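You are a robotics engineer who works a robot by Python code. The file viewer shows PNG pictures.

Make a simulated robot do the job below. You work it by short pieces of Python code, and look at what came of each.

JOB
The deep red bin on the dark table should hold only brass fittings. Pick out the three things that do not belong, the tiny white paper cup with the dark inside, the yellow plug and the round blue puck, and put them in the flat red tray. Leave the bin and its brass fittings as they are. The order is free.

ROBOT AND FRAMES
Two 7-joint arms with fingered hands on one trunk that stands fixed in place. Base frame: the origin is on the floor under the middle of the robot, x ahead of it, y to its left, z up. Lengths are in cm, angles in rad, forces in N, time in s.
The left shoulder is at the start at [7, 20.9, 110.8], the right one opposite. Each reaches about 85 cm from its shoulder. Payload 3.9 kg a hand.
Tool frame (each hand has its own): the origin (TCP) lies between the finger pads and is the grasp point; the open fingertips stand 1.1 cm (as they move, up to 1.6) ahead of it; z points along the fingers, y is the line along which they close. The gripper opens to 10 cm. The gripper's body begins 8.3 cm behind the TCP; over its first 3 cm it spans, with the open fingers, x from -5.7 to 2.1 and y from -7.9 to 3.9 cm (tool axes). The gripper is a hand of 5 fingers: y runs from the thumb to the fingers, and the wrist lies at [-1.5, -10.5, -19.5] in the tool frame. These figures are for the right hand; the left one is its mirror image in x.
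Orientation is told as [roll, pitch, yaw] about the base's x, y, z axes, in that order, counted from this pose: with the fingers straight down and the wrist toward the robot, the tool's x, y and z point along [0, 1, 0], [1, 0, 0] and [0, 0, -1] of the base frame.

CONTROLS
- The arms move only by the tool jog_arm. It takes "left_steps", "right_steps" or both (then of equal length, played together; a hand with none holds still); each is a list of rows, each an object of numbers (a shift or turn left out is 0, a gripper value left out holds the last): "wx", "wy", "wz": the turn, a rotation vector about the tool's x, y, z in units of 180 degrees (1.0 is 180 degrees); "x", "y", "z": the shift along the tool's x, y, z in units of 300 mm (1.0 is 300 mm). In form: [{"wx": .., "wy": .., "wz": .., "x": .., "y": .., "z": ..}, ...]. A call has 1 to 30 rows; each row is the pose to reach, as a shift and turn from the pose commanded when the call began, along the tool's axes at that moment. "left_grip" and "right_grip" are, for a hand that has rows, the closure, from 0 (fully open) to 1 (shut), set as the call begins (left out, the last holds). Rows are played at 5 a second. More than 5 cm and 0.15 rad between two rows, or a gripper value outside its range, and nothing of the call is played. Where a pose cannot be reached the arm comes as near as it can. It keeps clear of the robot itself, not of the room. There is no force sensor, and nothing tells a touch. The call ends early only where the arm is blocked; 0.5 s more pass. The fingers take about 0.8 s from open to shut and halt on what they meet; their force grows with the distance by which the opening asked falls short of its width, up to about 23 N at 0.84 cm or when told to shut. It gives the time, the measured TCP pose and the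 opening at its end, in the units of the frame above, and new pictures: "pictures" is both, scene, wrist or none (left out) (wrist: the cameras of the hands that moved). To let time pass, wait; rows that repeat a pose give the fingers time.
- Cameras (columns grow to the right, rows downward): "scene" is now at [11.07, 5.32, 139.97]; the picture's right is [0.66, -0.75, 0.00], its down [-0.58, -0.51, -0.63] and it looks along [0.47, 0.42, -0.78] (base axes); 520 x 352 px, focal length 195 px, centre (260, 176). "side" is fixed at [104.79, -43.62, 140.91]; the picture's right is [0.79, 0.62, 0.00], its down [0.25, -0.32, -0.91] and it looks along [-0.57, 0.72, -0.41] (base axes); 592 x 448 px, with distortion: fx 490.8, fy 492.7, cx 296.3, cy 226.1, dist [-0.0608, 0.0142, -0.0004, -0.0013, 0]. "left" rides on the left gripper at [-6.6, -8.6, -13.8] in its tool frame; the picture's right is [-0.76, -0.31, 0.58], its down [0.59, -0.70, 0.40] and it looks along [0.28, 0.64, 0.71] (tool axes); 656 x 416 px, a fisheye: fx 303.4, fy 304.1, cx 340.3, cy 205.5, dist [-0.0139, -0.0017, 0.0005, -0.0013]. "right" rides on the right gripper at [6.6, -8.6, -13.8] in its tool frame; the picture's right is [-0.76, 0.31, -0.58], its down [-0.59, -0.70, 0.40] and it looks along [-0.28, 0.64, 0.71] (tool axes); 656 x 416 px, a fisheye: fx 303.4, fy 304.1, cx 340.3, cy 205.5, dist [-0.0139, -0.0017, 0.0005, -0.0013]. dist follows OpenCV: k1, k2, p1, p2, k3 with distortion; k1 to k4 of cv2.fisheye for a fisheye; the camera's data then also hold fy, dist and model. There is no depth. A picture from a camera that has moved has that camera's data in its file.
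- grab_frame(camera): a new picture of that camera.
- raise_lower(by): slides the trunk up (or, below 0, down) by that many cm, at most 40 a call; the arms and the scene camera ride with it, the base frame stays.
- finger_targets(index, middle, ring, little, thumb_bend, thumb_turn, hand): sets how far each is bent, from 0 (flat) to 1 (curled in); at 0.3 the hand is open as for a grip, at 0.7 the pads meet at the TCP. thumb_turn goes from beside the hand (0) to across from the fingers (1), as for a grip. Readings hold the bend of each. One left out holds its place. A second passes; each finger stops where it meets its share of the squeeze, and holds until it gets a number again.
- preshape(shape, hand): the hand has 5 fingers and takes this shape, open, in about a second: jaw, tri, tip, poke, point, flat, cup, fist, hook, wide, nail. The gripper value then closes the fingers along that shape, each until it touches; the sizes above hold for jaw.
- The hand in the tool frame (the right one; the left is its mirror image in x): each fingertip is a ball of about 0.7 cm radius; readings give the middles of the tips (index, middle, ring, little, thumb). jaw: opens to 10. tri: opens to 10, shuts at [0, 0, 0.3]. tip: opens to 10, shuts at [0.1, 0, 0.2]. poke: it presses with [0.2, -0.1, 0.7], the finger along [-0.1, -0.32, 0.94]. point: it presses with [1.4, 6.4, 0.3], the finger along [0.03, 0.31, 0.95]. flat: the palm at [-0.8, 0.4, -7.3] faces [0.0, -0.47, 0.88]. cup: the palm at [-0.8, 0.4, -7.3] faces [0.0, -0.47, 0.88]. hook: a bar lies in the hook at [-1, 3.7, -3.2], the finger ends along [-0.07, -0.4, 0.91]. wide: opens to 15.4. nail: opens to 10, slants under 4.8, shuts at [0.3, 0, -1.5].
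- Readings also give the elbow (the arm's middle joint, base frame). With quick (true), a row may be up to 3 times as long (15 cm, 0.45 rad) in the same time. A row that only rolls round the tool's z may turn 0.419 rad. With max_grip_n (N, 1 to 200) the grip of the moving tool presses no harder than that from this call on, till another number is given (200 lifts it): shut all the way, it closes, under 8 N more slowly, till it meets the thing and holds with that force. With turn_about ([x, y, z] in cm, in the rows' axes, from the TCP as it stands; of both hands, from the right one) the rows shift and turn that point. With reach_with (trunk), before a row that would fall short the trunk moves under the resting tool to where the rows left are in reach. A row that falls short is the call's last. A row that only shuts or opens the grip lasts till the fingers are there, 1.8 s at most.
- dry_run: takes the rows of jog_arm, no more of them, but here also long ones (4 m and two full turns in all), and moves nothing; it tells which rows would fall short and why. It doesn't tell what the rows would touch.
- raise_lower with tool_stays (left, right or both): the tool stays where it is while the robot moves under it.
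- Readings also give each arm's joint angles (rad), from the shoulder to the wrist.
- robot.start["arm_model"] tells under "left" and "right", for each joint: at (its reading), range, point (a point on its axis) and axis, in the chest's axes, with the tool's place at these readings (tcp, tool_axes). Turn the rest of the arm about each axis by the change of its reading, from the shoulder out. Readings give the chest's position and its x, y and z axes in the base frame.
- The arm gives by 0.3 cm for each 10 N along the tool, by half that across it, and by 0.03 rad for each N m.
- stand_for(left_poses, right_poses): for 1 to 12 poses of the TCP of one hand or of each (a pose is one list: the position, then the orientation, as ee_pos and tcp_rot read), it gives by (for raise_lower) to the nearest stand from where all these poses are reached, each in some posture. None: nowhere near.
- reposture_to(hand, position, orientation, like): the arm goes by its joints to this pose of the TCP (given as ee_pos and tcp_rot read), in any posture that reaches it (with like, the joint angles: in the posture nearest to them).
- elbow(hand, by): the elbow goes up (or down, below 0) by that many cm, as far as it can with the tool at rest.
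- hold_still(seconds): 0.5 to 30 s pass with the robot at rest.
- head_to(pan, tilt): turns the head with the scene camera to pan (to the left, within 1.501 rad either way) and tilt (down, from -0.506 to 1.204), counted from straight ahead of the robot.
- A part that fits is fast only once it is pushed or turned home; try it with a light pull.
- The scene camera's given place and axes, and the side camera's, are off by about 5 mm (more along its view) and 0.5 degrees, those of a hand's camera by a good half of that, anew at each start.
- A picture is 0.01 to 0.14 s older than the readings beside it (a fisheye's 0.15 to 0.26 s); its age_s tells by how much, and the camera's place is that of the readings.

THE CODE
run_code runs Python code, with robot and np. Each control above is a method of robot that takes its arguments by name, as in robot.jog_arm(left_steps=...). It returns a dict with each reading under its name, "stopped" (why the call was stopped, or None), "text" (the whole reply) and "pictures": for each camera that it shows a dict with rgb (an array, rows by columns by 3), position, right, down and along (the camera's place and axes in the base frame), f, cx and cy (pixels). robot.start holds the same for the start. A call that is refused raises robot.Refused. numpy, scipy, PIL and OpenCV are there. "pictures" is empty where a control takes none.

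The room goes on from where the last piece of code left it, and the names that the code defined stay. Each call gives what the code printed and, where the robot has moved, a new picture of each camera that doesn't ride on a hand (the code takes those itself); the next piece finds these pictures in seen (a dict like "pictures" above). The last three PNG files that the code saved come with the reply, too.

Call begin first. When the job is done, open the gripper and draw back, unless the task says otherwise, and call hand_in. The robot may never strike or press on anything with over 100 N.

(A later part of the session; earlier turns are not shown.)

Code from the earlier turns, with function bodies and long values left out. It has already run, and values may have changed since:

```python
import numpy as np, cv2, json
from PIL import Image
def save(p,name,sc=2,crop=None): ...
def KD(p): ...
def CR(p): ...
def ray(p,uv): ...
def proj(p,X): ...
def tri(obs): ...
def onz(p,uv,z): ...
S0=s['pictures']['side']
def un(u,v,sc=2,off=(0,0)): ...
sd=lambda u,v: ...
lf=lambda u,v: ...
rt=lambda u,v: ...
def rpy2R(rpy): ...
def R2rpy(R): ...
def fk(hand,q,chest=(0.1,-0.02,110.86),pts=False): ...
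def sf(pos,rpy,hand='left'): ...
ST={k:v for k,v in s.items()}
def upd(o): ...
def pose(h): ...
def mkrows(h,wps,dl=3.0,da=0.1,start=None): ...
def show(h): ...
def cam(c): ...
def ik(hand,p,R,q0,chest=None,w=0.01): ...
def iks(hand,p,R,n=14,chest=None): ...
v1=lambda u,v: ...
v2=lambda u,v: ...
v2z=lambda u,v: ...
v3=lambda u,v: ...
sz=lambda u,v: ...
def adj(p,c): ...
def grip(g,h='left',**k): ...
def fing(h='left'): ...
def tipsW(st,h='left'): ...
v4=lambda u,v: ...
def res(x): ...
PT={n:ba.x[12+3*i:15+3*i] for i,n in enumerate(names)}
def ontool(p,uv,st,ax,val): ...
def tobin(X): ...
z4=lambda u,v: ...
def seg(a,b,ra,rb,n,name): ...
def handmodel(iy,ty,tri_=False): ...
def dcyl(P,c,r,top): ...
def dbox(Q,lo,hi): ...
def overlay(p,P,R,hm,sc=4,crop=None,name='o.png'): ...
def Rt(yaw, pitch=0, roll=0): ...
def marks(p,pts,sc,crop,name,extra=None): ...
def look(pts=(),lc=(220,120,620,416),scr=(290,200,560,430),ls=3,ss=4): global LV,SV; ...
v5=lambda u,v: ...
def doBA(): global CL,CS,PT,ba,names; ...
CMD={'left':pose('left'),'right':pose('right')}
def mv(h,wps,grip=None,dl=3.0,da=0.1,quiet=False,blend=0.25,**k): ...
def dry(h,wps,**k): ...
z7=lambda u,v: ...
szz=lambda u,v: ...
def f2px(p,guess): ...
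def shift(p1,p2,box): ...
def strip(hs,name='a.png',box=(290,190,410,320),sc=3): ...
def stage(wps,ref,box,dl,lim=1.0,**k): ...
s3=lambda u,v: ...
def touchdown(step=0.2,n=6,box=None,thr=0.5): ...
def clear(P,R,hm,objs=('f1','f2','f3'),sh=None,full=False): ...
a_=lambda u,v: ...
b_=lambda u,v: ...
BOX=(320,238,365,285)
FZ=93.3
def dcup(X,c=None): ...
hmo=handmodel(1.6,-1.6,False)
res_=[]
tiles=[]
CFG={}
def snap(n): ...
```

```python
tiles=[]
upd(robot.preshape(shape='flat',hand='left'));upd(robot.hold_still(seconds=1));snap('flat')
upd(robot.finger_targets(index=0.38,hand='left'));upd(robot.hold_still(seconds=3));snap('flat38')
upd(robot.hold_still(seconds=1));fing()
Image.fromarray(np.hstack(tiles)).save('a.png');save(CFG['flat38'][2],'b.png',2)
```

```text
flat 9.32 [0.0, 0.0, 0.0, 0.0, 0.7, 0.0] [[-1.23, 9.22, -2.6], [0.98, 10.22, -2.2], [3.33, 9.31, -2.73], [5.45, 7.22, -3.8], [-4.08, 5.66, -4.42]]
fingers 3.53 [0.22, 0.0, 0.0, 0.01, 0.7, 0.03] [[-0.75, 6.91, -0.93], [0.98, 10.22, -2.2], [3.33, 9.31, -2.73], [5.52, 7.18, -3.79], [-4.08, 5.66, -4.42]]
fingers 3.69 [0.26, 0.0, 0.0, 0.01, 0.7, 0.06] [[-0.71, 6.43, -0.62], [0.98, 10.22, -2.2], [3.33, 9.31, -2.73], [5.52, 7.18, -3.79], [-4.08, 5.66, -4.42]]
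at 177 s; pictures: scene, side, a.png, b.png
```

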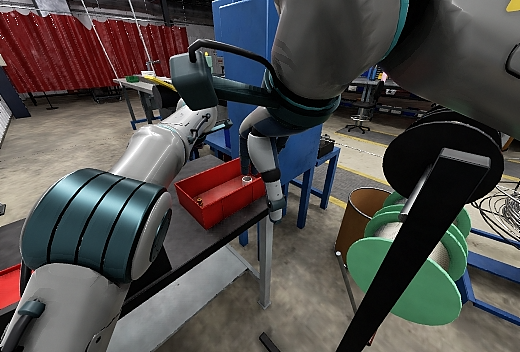

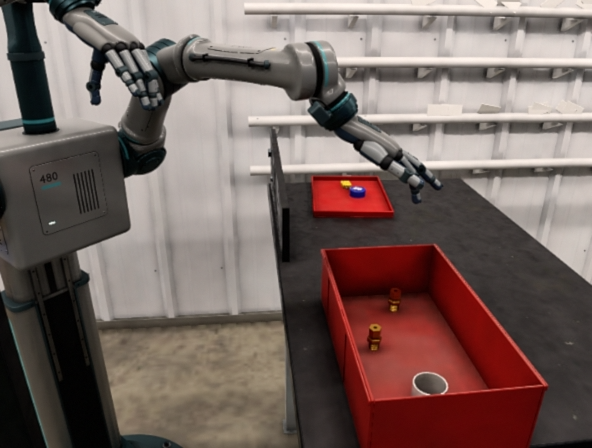

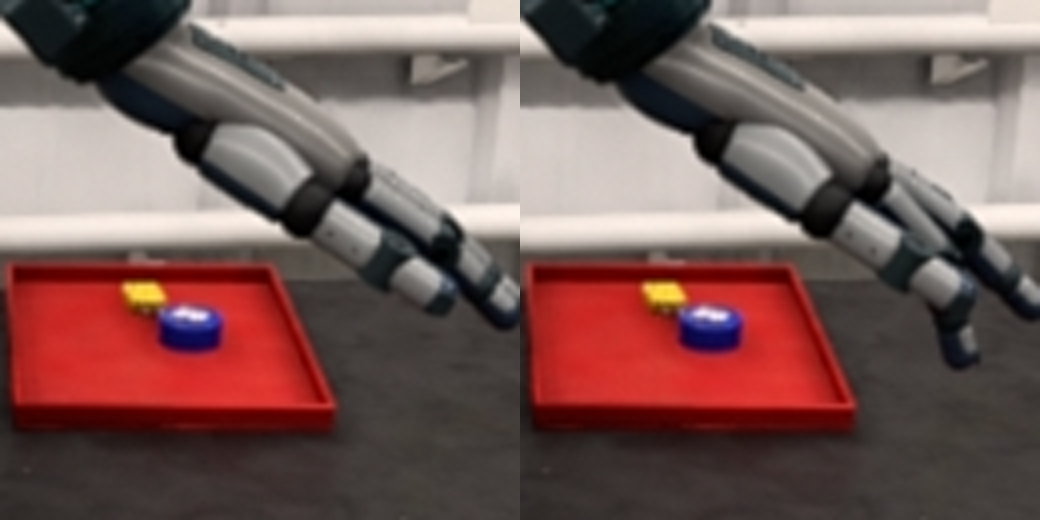

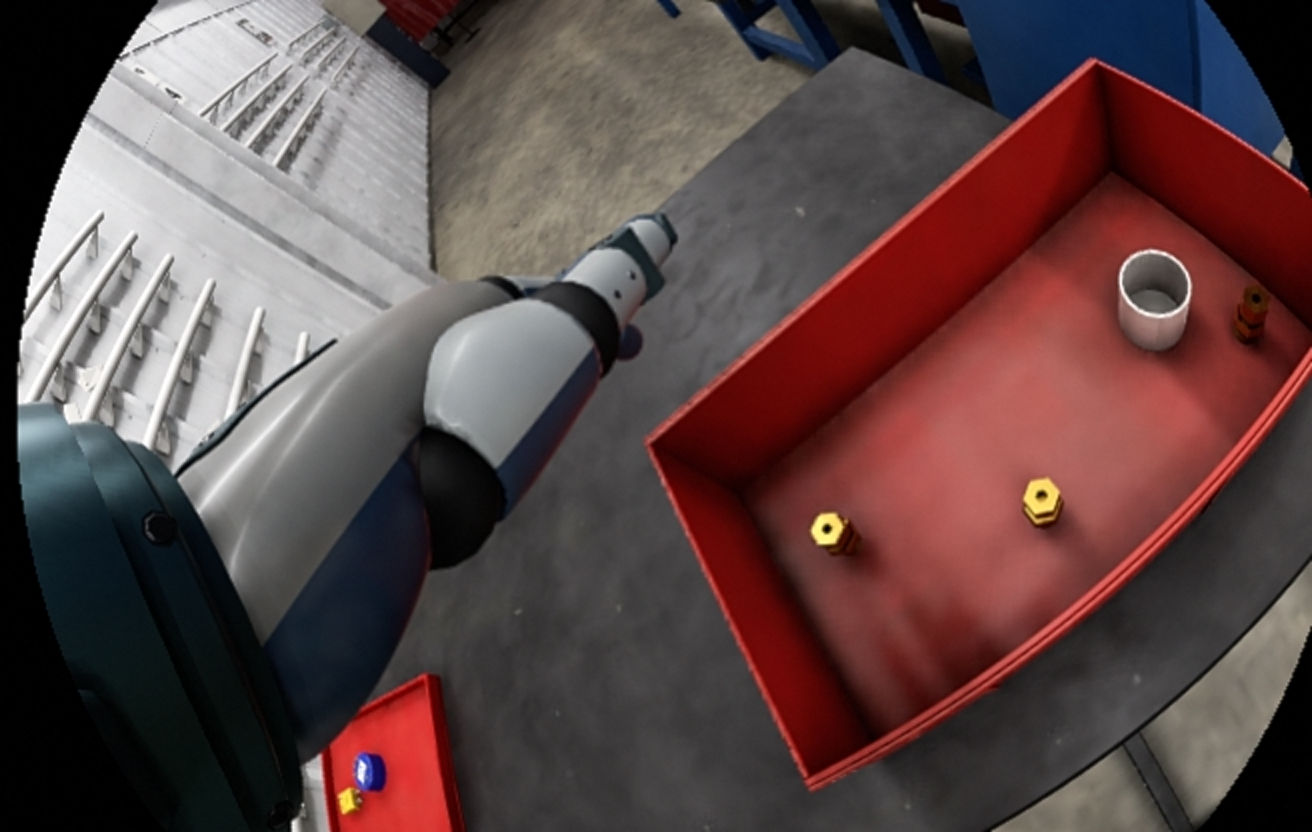

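```python
for i in range(3):
    upd(robot.hold_still(seconds=2));print(ST['left_bend'],ST['left_fingertips'][0],ST['left_fingertips'][4])
mv('left',[([70,20,113],Rt(0.7,0,-0.0))],quiet=True)
tiles=[];snap('idx');save(CFG['idx'][0],'a.png',9,(350,130,460,220));save(CFG['idx'][2],'b.png',4,(200,80,420,280))
```

```text
[0.36, 0.0, 0.0, 0.01, 0.7, 0.06] [-0.69, 5.14, -0.05] [-4.08, 5.66, -4.42]
[0.38, 0.0, 0.0, 0.01, 0.7, 0.06] [-0.56, 4.67, 0.32] [-4.08, 5.66, -4.42]
[0.38, 0.0, 0.0, 0.01, 0.7, 0.06] [-0.56, 4.67, 0.32] [-4.08, 5.66, -4.42]
fingers 4.39 [0.38, 0.0, 0.0, 0.01, 0.7, 0.06] [[-0.56, 4.67, 0.32], [0.98, 10.22, -2.2], [3.33, 9.31, -2.73], [5.52, 7.18, -3.79], [-4.08, 5.66, -4.42]]
at 183 s; pictures: scene, side, a.png, b.png
```

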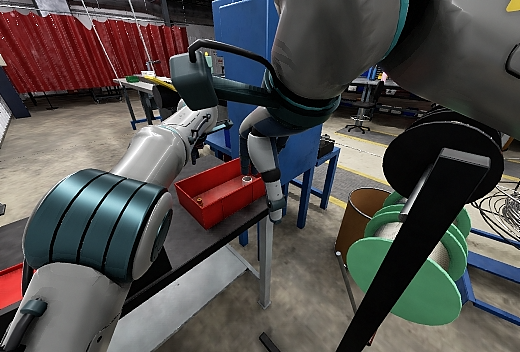

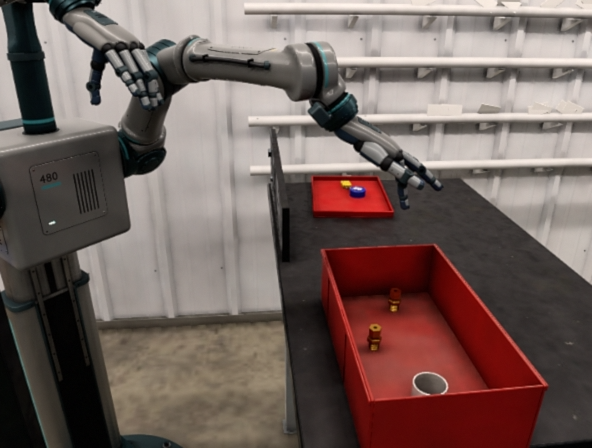

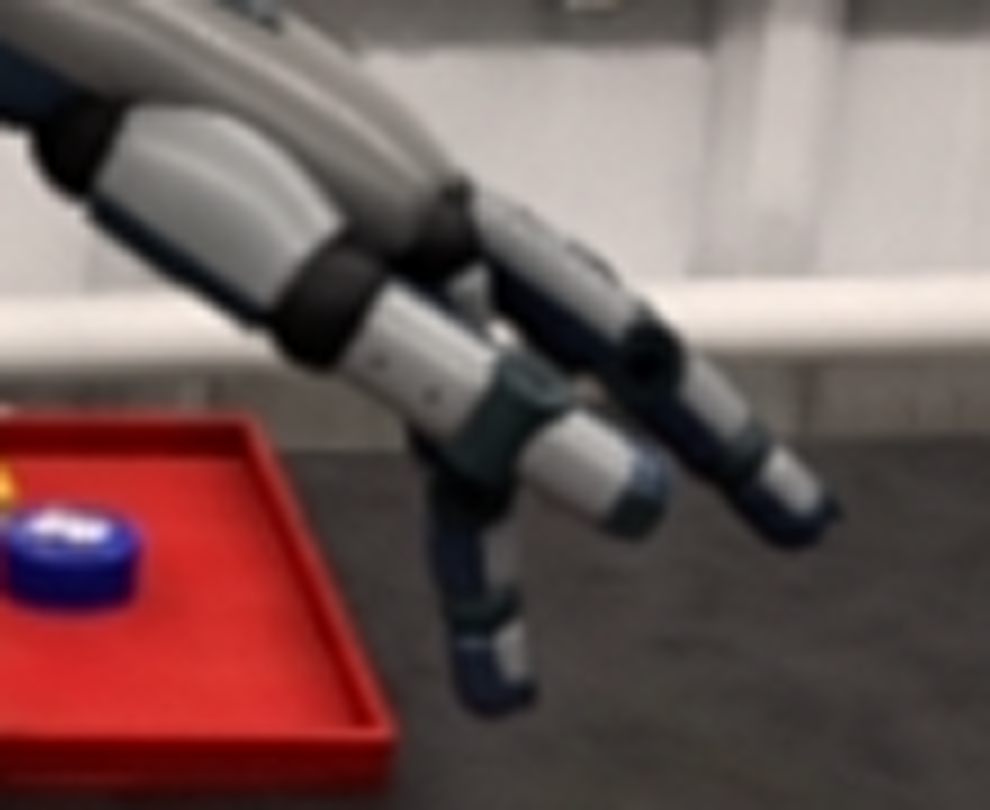

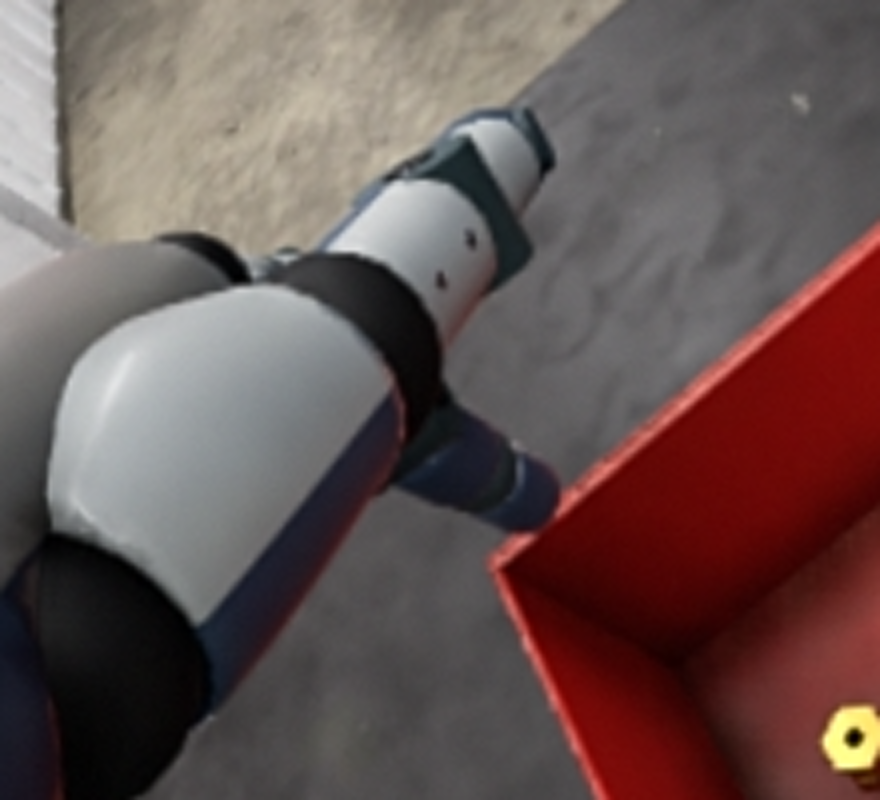

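```python
def handidx(tip):
    tip=np.array(tip);mcp=np.array((-0.9,2.9,-7.6));pip=mcp+(tip-mcp)*0.57+np.array([0,0.15,0])
    Sg=seg(mcp,pip,1.1,0.9,5,'index')+seg(pip,tip,0.85,0.7,9,'index')[:-1]+[(tip,0.7,'indextip')]
    Sg+=seg((-1,-2.9,-9.3),(-3.4,0.7,-7.5),1.5,1.3,5,'thumb')+seg((-3.4,0.7,-7.5),(-4.08,5.66,-4.42),1.1,0.85,8,'thumb')
    for a,c,n in [((1.1,2.9,-7.8),(0.98,10.22,-2.2),'mid'),((3,2.6,-8.1),(3.33,9.31,-2.73),'ring'),((4.8,2.1,-8.5),(5.52,7.18,-3.79),'little')]: Sg+=seg(a,c,1.1,0.8,10,n)
    for x in [-0.8,1.0,2.8,4.3]: Sg+=seg((x,2.5,-8),(0.5+x*0.7,-4,-11.3),1.4,1.8,6,'palm')
    Sg+=seg((1.5,-6.2,-13.8),(1.5,-10.5,-19.5),3.6,3.8,5,'wrist')
    Sg+=seg((-7,-9.3,-14.6),(0,-7,-13.8),1.0,1.0,6,'bracket')+[(np.array((-7,-9.3,-14.6)),2.3,'camera')]
    return np.array([x[0] for x in Sg]),np.array([x[1] for x in Sg]),[x[2] for x in Sg]
SHD=np.array([7.1,20.85,110.85])
for tip in [(-0.56,4.67,0.32),(-0.65,5.6,-0.1)]:
  hi=handidx(tip)
  for dep in [1.0,1.4,1.8]:
    res_=[]
    for yaw in np.arange(-0.6,0.61,0.1):
        for pi_ in np.arange(0,0.46,0.025):
            for ro in np.arange(-0.3,0.61,0.1):
              R=Rt(yaw,pi_,ro)
              for back in [0,0.3,0.6]:
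                G=PT['cup']+back*np.array([-0.98,0.19,0])-[0,0,dep];P=G-R@np.array(tip)
                dd=np.linalg.norm(P+R@np.array([1.5,-10.5,-19.5])-SHD)
                if dd>62.15 or dd<61.3: continue
                dc=(dcup(hi[0]@R.T+P)-hi[1]).min()
                if dc<0.15: continue
                c,d=clear(P,R,hi,('f1','f2','f3'))
                m=min((v[0],k,v[1]) for k,v in c.items() if k!='floor')
                res_.append((m,'cup',round(float(dc),2),'y',round(float(yaw),2),'p',round(float(pi_),3),'r',round(float(ro),2),back,d))
    print(tip,dep)
    for x in sorted(res_,key=lambda x:-x[0][0])[:3]: print('  ',x)
hm=handmodel(3.6,-3.6,True)
for cxy in [(84,8),(83.5,9.5),(83,11),(82,12.5),(82,14),(81,16),(80,17.5)]:
    res_=[]
    for yaw in np.arange(-0.7,0.71,0.1):
        for pi_ in [0,0.05,0.1,0.15]:
            for ro in np.arange(-0.2,0.41,0.1):
                R=Rt(yaw,pi_,ro);P=np.array([cxy[0],cxy[1],FZ+2.3])-R@np.array([0,0,0.33])
                if np.linalg.norm(P+R@np.array([1.5,-10.5,-19.5])-SHD)>61.7: continue
                c,d=clear(P,R,hm,('f1','f2','f3'));m=min((v[0],k,v[1]) for k,v in c.items() if k!='floor')
                oth=[i for i,n in enumerate(hm[2]) if n in('ring','little')]
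                dc=(dcup(hm[0]@R.T+P,np.array([cxy[0],cxy[1],97.3]))-hm[1])
                res_.append((m,round(float(dc[oth].min()),2),round(float(dc.min()),2),round(float(yaw),2),pi_,round(float(ro),2),d))
    print(cxy,sorted(res_,key=lambda x:-x[0][0])[:2])
```

```text
(-0.56, 4.67, 0.32) 1.0
   ((1.58, 'near', 'bracket'), 'cup', 0.24, 'y', -0.4, 'p', 0.325, 'r', -0.1, 0.3, 62.1)
   ((1.54, 'near', 'wrist'), 'cup', 0.32, 'y', -0.2, 'p', 0.3, 'r', 0.1, 0.3, 62.1)
   ((1.5, 'near', 'wrist'), 'cup', 0.27, 'y', -0.3, 'p', 0.325, 'r', 0.0, 0.3, 62.0)
(-0.56, 4.67, 0.32) 1.4
   ((1.13, 'near', 'wrist'), 'cup', 0.32, 'y', -0.2, 'p', 0.325, 'r', 0.1, 0, 62.1)
   ((1.05, 'near', 'bracket'), 'cup', 0.27, 'y', -0.3, 'p', 0.35, 'r', 0.0, 0, 62.0)
   ((1.03, 'near', 'wrist'), 'cup', 0.33, 'y', -0.1, 'p', 0.3, 'r', 0.2, 0, 62.1)
(-0.56, 4.67, 0.32) 1.8
   ((0.12, 'near', 'wrist'), 'cup', 0.17, 'y', -0.1, 'p', 0.3, 'r', 0.1, 0, 62.0)
   ((0.03, 'near', 'wrist'), 'cup', 0.18, 'y', -0.0, 'p', 0.275, 'r', 0.2, 0, 62.0)
   ((-0.43, 'near', 'wrist'), 'cup', 0.18, 'y', -0.1, 'p', 0.3, 'r', 0.0, 0, 62.1)
(-0.65, 5.6, -0.1) 1.0
   ((1.51, 'near', 'forearm'), 'cup', 0.31, 'y', -0.1, 'p', 0.25, 'r', 0.3, 0, 62.1)
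   ((1.49, 'near', 'wrist'), 'cup', 0.19, 'y', -0.2, 'p', 0.25, 'r', 0.1, 0.3, 62.1)
   ((1.35, 'near', 'wrist'), 'cup', 0.2, 'y', -0.1, 'p', 0.225, 'r', 0.2, 0.3, 62.0)
(-0.65, 5.6, -0.1) 1.4
   ((1.06, 'near', 'wrist'), 'cup', 0.16, 'y', -0.2, 'p', 0.275, 'r', 0.1, 0, 62.0)
   ((0.9, 'near', 'wrist'), 'cup', 0.17, 'y', -0.1, 'p', 0.25, 'r', 0.2, 0, 62.0)
   ((0.34, 'near', 'wrist'), 'cup', 0.22, 'y', -0.1, 'p', 0.25, 'r', 0.1, 0, 61.9)
(-0.65, 5.6, -0.1) 1.8
(84, 8) []
(83.5, 9.5) [((2.18, 'near', 'wrist'), 1.26, 0.38, 0.4, 0.15, 0.4, 61.4), ((1.96, 'f2', 'thumb'), 1.26, 0.38, 0.3, 0.15, 0.4, 61.6)]
(83, 11) [((2.0, 'f2', 'thumb'), 1.26, 0.43, 0.6, 0.1, 0.4, 61.4), ((1.74, 'f2', 'thumb'), 1.29, 0.39, 0.5, 0.15, 0.3, 61.7)]
(82, 12.5) [((0.98, 'f2', 'thumb'), 1.26, 0.58, 0.7, 0, 0.4, 61.6), ((0.93, 'f2', 'thumb'), 1.29, 0.39, 0.7, 0.15, 0.3, 61.2)]
(82, 14) [((0.57, 'f2', 'thumb'), 1.26, 0.38, 0.1, 0.15, 0.4, 61.0), ((0.43, 'f2', 'thumb'), 1.29, 0.39, 0.1, 0.15, 0.3, 61.1)]
(81, 16) [((2.52, 'near', 'camera'), 2.06, 0.47, -0.3, 0.1, -0.2, 61.5), ((2.46, 'near', 'camera'), 2.06, 0.47, -0.4, 0.1, -0.2, 61.6)]
(80, 17.5) [((2.63, 'far', 'little'), 1.9, 0.43, 0.1, 0.15, -0.1, 60.0), ((2.6, 'near', 'camera'), 2.06, 0.47, -0.0, 0.1, -0.2, 60.9)]
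at 183 s; pictures: none, as the robot has not moved
```

```python
TIP=np.array([-0.56,4.67,0.32]);hi=handidx(TIP)
def fp(G,R): return (np.array(G,float)-R@TIP,R)
RC=Rt(-0.2,0.335,0.1);C0=PT['cup'].copy()
w=[fp([82,9,112],RC),fp([85,7,104],RC),fp([C0[0]-0.3,C0[1],100],RC),fp([C0[0],C0[1],98.8],RC),fp([C0[0],C0[1],95.9],RC)]
for P,R in w:
    c,d=clear(P,R,hi,('f1','f2','f3'));print(P.round(1),sorted((v[0],k,v[1]) for k,v in c.items())[:3],d)
print(dry('left',w))
mv('left',w[:1],dl=2.5);mv('left',w[1:4],dl=0.8);fing()
look([C0],lc=(220,80,460,290),scr=(300,220,520,430),ls=5,ss=5)
```

```text
[ 77.7  10.5 110.7] [(11.16, 'near', 'indextip'), (13.31, 'far', 'little'), (15.24, 'f2', 'indextip')] 57.4
[ 80.7   8.5 102.7] [(6.06, 'far', 'little'), (6.63, 'near', 'thumb'), (8.91, 'right', 'mid')] 59.0
[83.5  6.6 98.7] [(3.3, 'far', 'little'), (3.74, 'near', 'thumb'), (4.34, 'right', 'mid')] 61.7
[83.8  6.6 97.5] [(2.96, 'far', 'little'), (2.96, 'near', 'wrist'), (4.05, 'right', 'mid')] 62.0
[83.8  6.6 94.6] [(0.99, 'near', 'wrist'), (1.9, 'floor', 'indextip'), (2.96, 'far', 'little')] 62.0
every row is in reach
left [77.84, 10.32, 110.65] [-0.096, -0.339, -0.205] open 4.39 q [2.351, 0.098, 0.291, 1.016, 0.058, -0.461, -0.033] elb [29.45, 22.69, 129.1] chest [0.15, 0.05, 110.84] t 185.8
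  err [ 0.13 -0.15 -0.06] [ 0.003 -0.005 -0.004]
left [83.88, 6.7, 97.51] [-0.098, -0.337, -0.204] open 4.39 q [1.84, -0.045, 0.314, 0.483, 0.061, -0.466, -0.052] elb [35.7, 18.79, 115.9] chest [0.12, 0.07, 110.84] t 190.3
  err [ 0.07  0.11 -0.  ] [ 0.001 -0.002 -0.003]
fingers 4.39 [0.38, 0.0, 0.0, 0.01, 0.7, 0.06] [[-0.56, 4.67, 0.32], [0.98, 10.22, -2.2], [3.33, 9.31, -2.73], [5.52, 7.18, -3.79], [-4.08, 5.66, -4.42]]
at 190 s; pictures: scene, side, a.png, b.png
```

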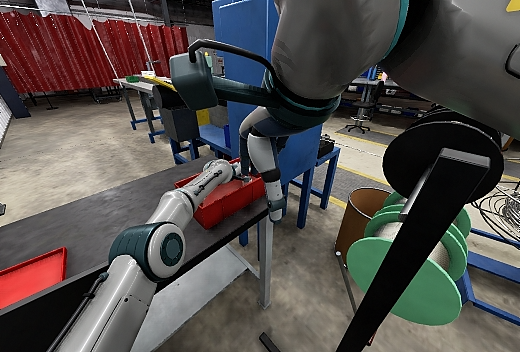

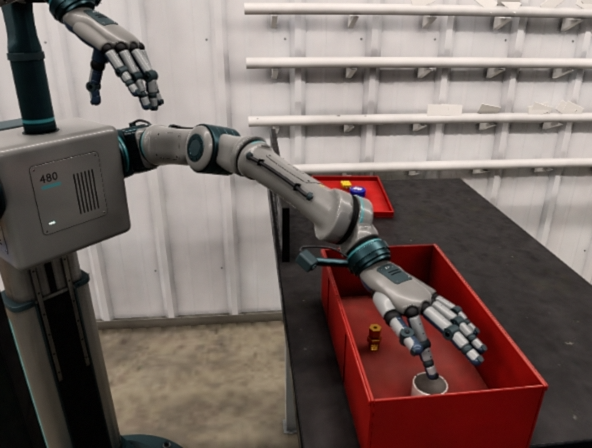

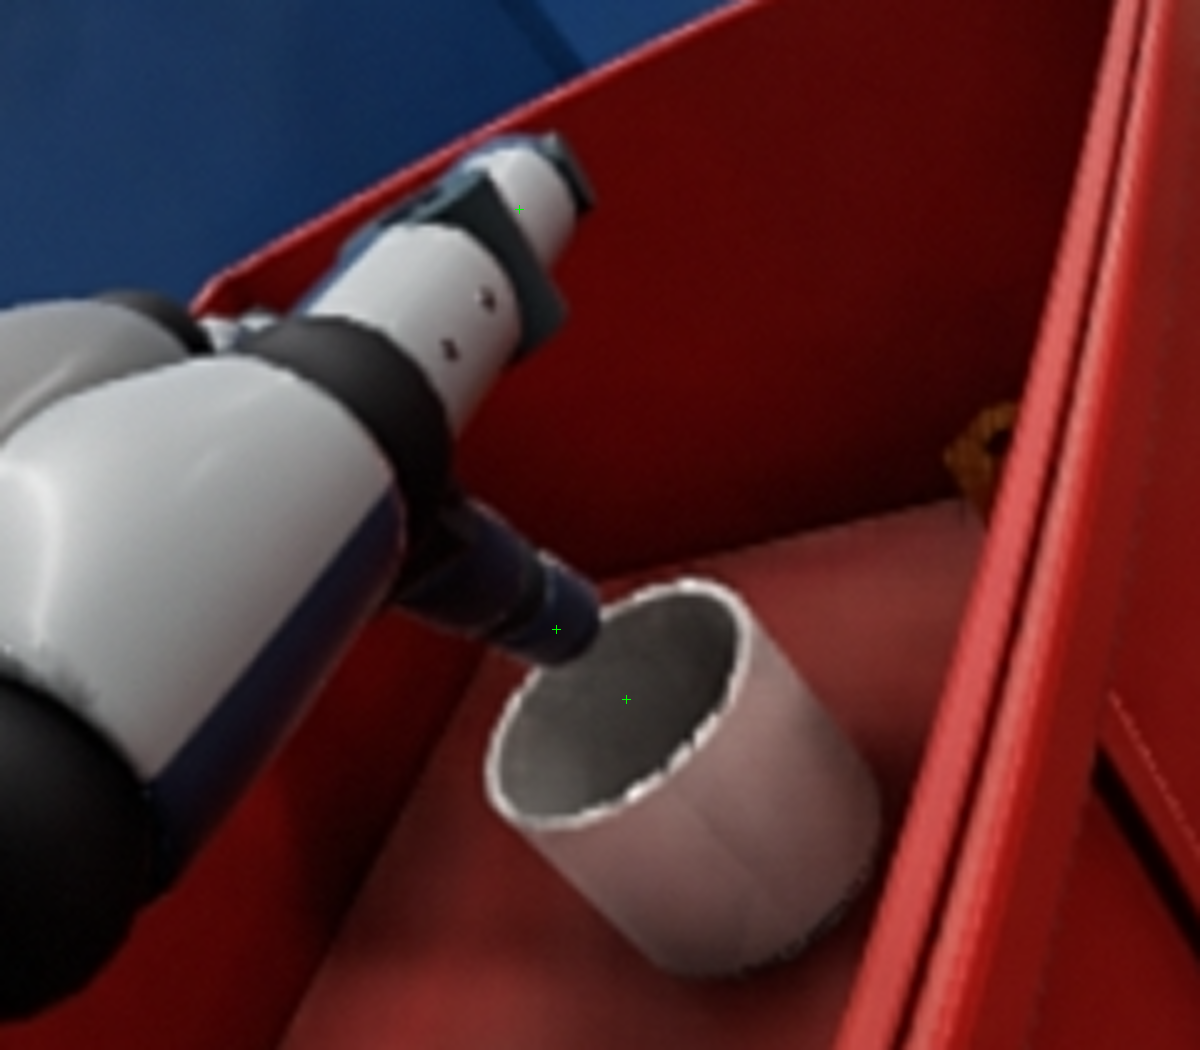

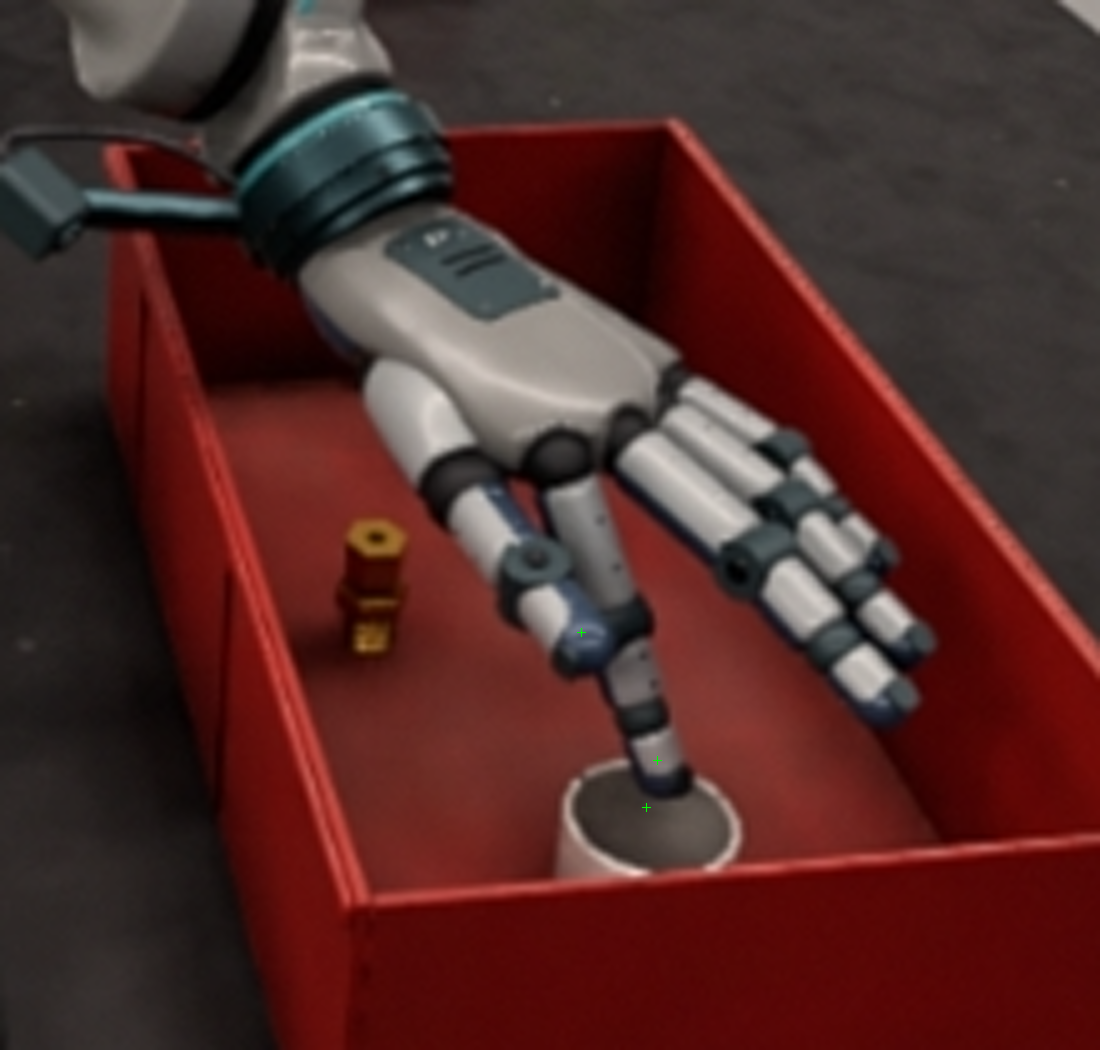

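```python
a_=lambda u,v:(LV,un(u,v,5,(220,80)));b_=lambda u,v:(SV,un(u,v,5,(300,220)))
zi=tri([a_(553,618),b_(661,770)]);zc=tri([a_(619,703),b_(651,820)]);print(zi,zc,zi[0]-zc[0],tipsW(ST)[0].round(2))
Sref=cam('side')
def bincheck():
    c=cam('side');return shift(S0,c,(515,365,560,410)),shift(S0,c,(352,385,395,425)),shift(S0,c,(415,235,450,262))
print(bincheck())
for z in [97.3,96.5,96.0]:
    mv('left',[fp([C0[0]-0.1,C0[1]-0.05,z],RC)],dl=0.4,blend=0);print(bincheck())
look([C0],lc=(220,80,460,290),scr=(300,220,520,430),ls=5,ss=5)
```

```text
(array([88.39,  5.1 , 98.76]), [[1.4, 0.2], [0.5, -0.6]]) (array([88.33,  5.16, 97.07]), [[1.8, 0.2], [0.6, -0.7]]) [ 0.06 -0.06  1.69] [88.16  5.21 98.81]
(array([0.02, 0.01], dtype=float32), array([-0.58,  0.52], dtype=float32), array([-0.04, -0.09], dtype=float32))
left [83.72, 6.56, 96.2] [-0.098, -0.337, -0.204] open 4.39 q [1.834, -0.042, 0.312, 0.517, 0.054, -0.421, -0.07] elb [35.15, 18.93, 115.64] chest [0.14, 0.07, 110.84] t 191.6
  err [0.01 0.02 0.19] [ 0.001 -0.002 -0.003]
(array([0.05, 0.01], dtype=float32), array([-0.64,  0.68], dtype=float32), array([-0.08, -0.06], dtype=float32))
left [83.8, 6.48, 95.28] [-0.098, -0.337, -0.204] open 4.39 q [1.82, -0.042, 0.314, 0.515, 0.052, -0.407, -0.08] elb [35.79, 18.75, 115.27] chest [0.13, 0.08, 110.84] t 192.3
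  err [ 0.09 -0.06  0.07] [ 0.001 -0.002 -0.003]
(array([0.04, 0.04], dtype=float32), array([-0.69,  0.85], dtype=float32), array([0.04, 0.05], dtype=float32))
left [83.74, 6.43, 94.65] [-0.098, -0.337, -0.204] open 4.39 q [1.812, -0.042, 0.316, 0.515, 0.051, -0.396, -0.087] elb [35.58, 18.77, 114.64] chest [0.13, 0.08, 110.84] t 193.1
  err [ 0.03 -0.11 -0.06] [ 0.001 -0.002 -0.003]
(array([0.06, 0.01], dtype=float32), array([-0.73,  0.74], dtype=float32), array([-0.03,  0.01], dtype=float32))
at 193 s; pictures: scene, side, a.png, b.png
```

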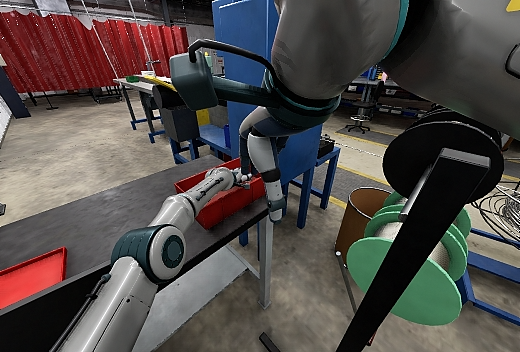

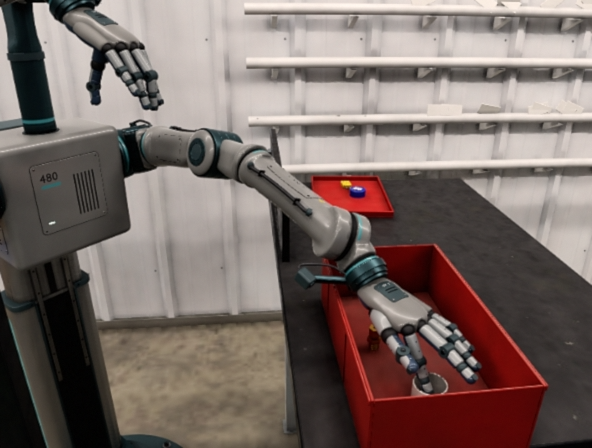

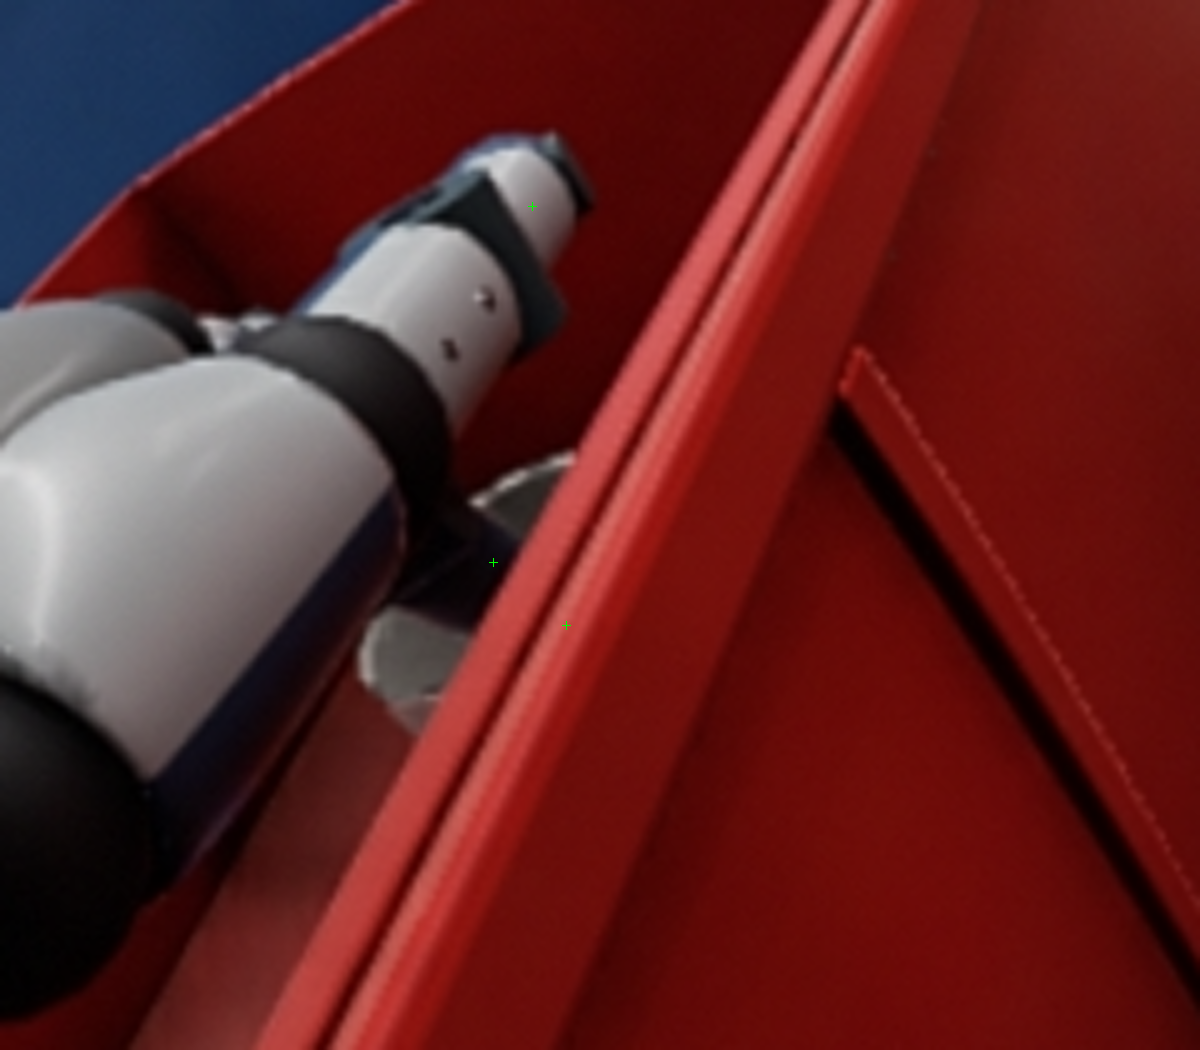

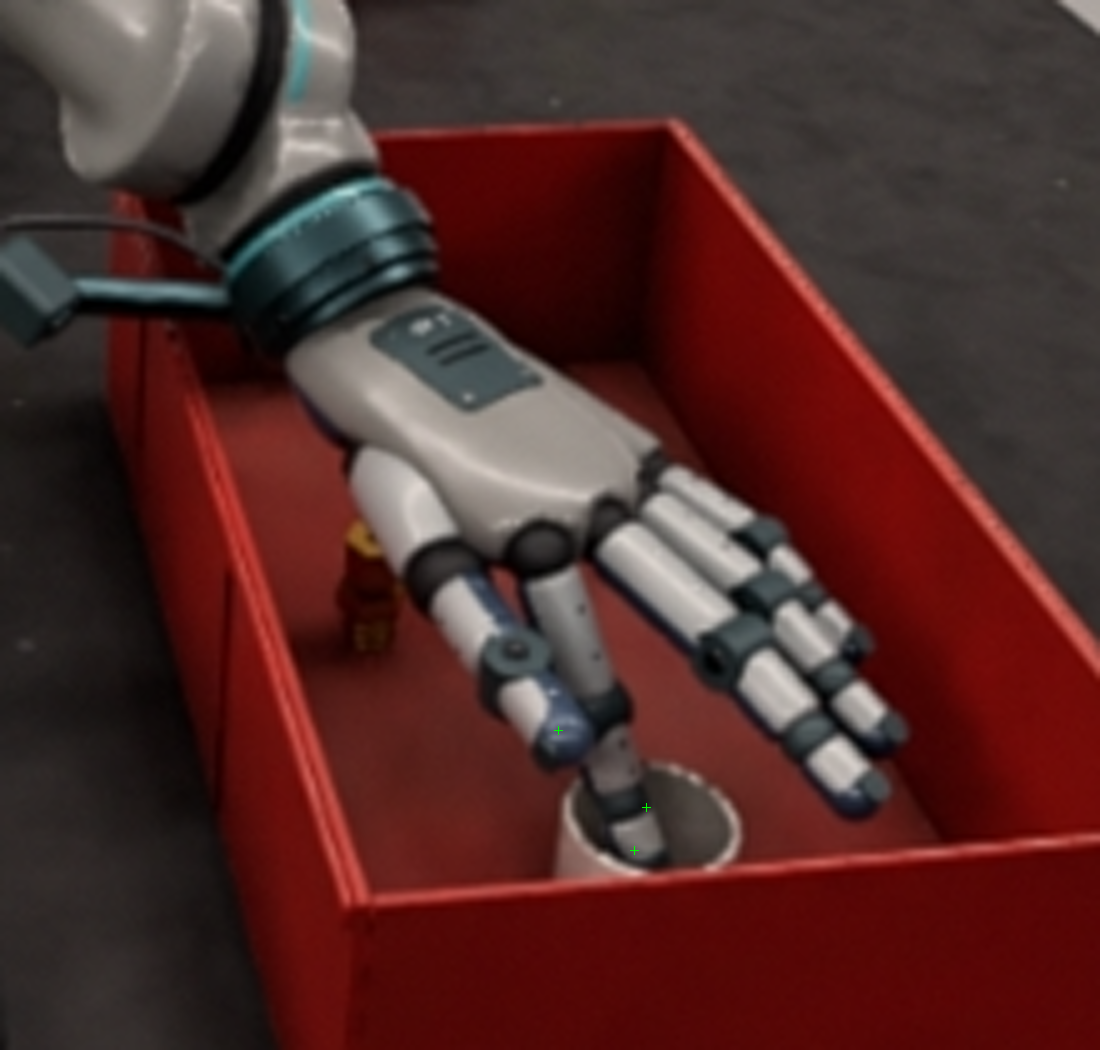

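```python
def solve_p(G,yaw,ro,reach=61.8):
    for pi_ in np.arange(-0.1,0.5,0.005):
        R=Rt(yaw,pi_,ro);P,_=fp(G,R)
        if np.linalg.norm(P+R@np.array([1.5,-10.5,-19.5])-SHD)<=reach: return pi_,P,R
DP=[]
for G,yaw in [([87.2,5.6,95.8],-0.2),([86.2,6.5,95.4],-0.2),([85,7.7,95.0],-0.2),([83.8,9,94.8],-0.2),([82.5,10.6,94.7],-0.2)]:
    pi_,P,R=solve_p(G,yaw,0.1 if G[0]>86 else 0.05);c,d=clear(P,R,hi,('f1','f2','f3'));DP.append((P,R))
    print(G,round(pi_,3),sorted((v[0],k,v[1]) for k,v in c.items())[:4],d)
mv('left',DP[:2],dl=0.3,da=0.015,blend=0);print(bincheck(),tipsW(ST)[0].round(2))
look([],lc=(220,80,460,290),scr=(340,290,500,420),ls=4,ss=7)
```

```text
[87.2, 5.6, 95.8] 0.28 [(1.39, 'near', 'wrist'), (1.8, 'floor', 'indextip'), (3.14, 'far', 'little'), (4.03, 'left', 'forearm')] 61.8
[86.2, 6.5, 95.4] 0.21 [(1.4, 'floor', 'indextip'), (2.01, 'near', 'wrist'), (3.08, 'far', 'little'), (4.53, 'f3', 'thumb')] 61.7
[85, 7.7, 95.0] 0.125 [(1.0, 'floor', 'indextip'), (2.56, 'near', 'wrist'), (3.09, 'far', 'little'), (5.11, 'f3', 'thumb')] 61.7
[83.8, 9, 94.8] 0.055 [(0.8, 'floor', 'indextip'), (2.89, 'far', 'little'), (3.18, 'near', 'thumb'), (5.12, 'f2', 'thumb')] 61.7
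[82.5, 10.6, 94.7] -0.02 [(0.7, 'floor', 'indextip'), (2.55, 'far', 'little'), (3.78, 'near', 'thumb'), (4.21, 'f2', 'index')] 61.8
left [81.8, 8.09, 94.64] [-0.1, -0.207, -0.196] open 4.39 q [1.852, -0.03, 0.288, 0.529, 0.077, -0.576, 0.012] elb [35.33, 19.03, 116.19] chest [0.13, 0.09, 110.84] t 195.4
  err [ 0.01  0.09 -0.04] [0.001 0.003 0.004]
(array([0.  , 0.01], dtype=float32), array([-0.81,  0.68], dtype=float32), array([-0.05, -0.04], dtype=float32)) [86.22  6.61 95.34]
at 195 s; pictures: scene, side, a.png, b.png
```

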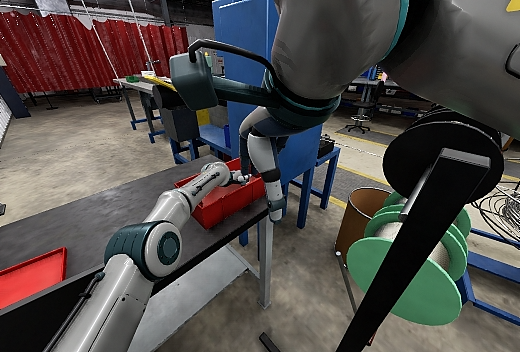

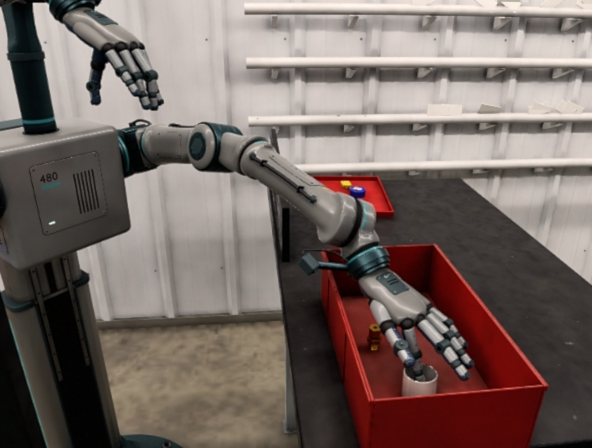

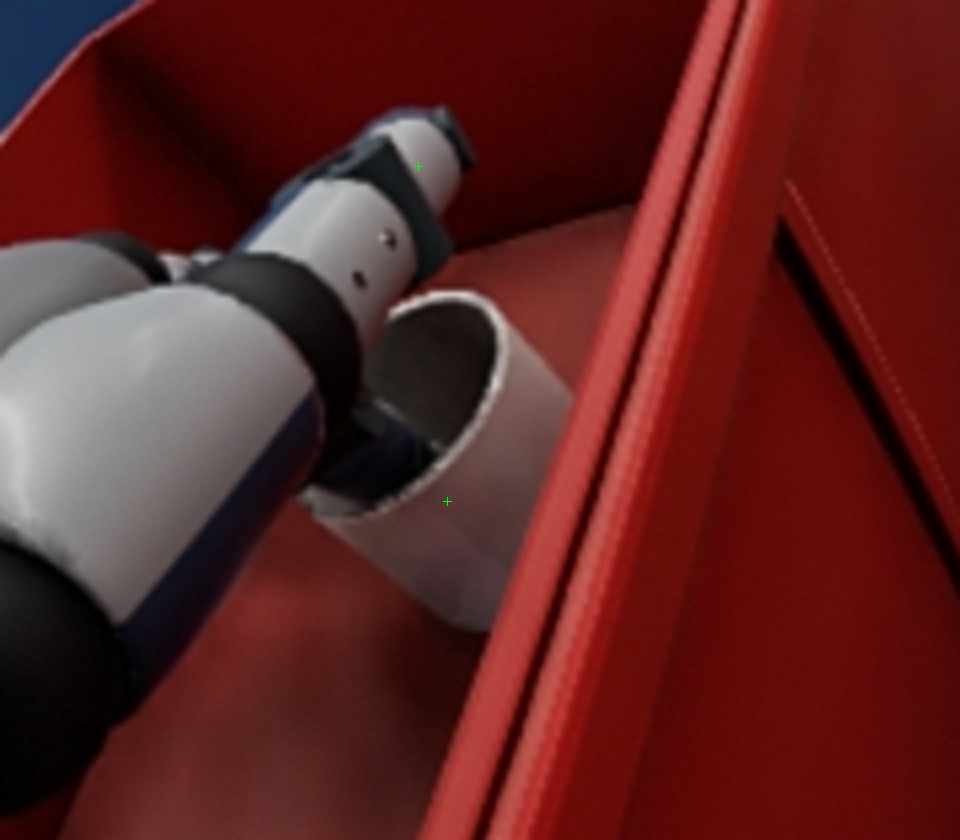

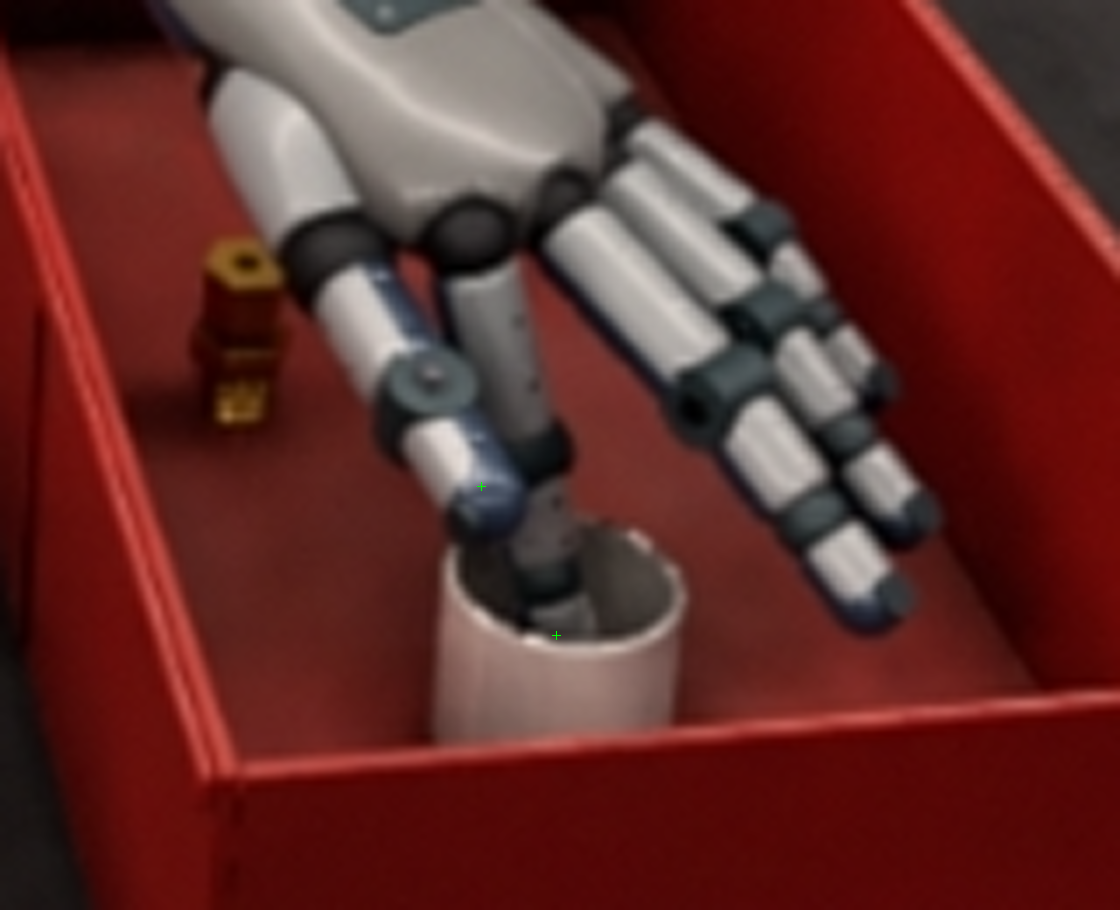

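```python
DP=[]
for G in [[85,7.7,95.15],[83.8,9,95.05],[82.6,10.6,95.0]]:
    pi_,P,R=solve_p(G,-0.2,0.03);DP.append((P,R))
mv('left',DP[:1],dl=0.3,da=0.015,blend=0);s_a=cam('side')
mv('left',DP[1:],dl=0.3,da=0.015,blend=0);print(bincheck(),tipsW(ST)[0].round(2))
save(s_a,'c.png',6,(340,290,500,420))
look([],lc=(220,80,460,290),scr=(340,290,500,420),ls=4,ss=7)
```

```text
left [80.65, 9.12, 95.03] [-0.027, -0.122, -0.198] open 4.39 q [1.888, -0.054, 0.223, 0.538, 0.059, -0.689, 0.101] elb [35.26, 18.56, 117.19] chest [0.13, 0.07, 110.84] t 197.4
  err [ 0.12 -0.07  0.14] [ 0.003 -0.003  0.002]
left [78.19, 12.04, 95.26] [-0.031, 0.011, -0.199] open 4.39 q [1.913, -0.01, 0.241, 0.531, 0.099, -0.894, 0.134] elb [34.59, 19.85, 117.81] chest [0.15, 0.09, 110.84] t 200.5
  err [ 0.05 -0.04 -0.11] [-0.002 -0.004  0.001]
(array([0.07, 0.02], dtype=float32), array([-0.08,  0.09], dtype=float32), array([0.19, 0.09], dtype=float32)) [82.65 10.56 94.91]
at 201 s; pictures: scene, side, c.png, a.png, b.png
```

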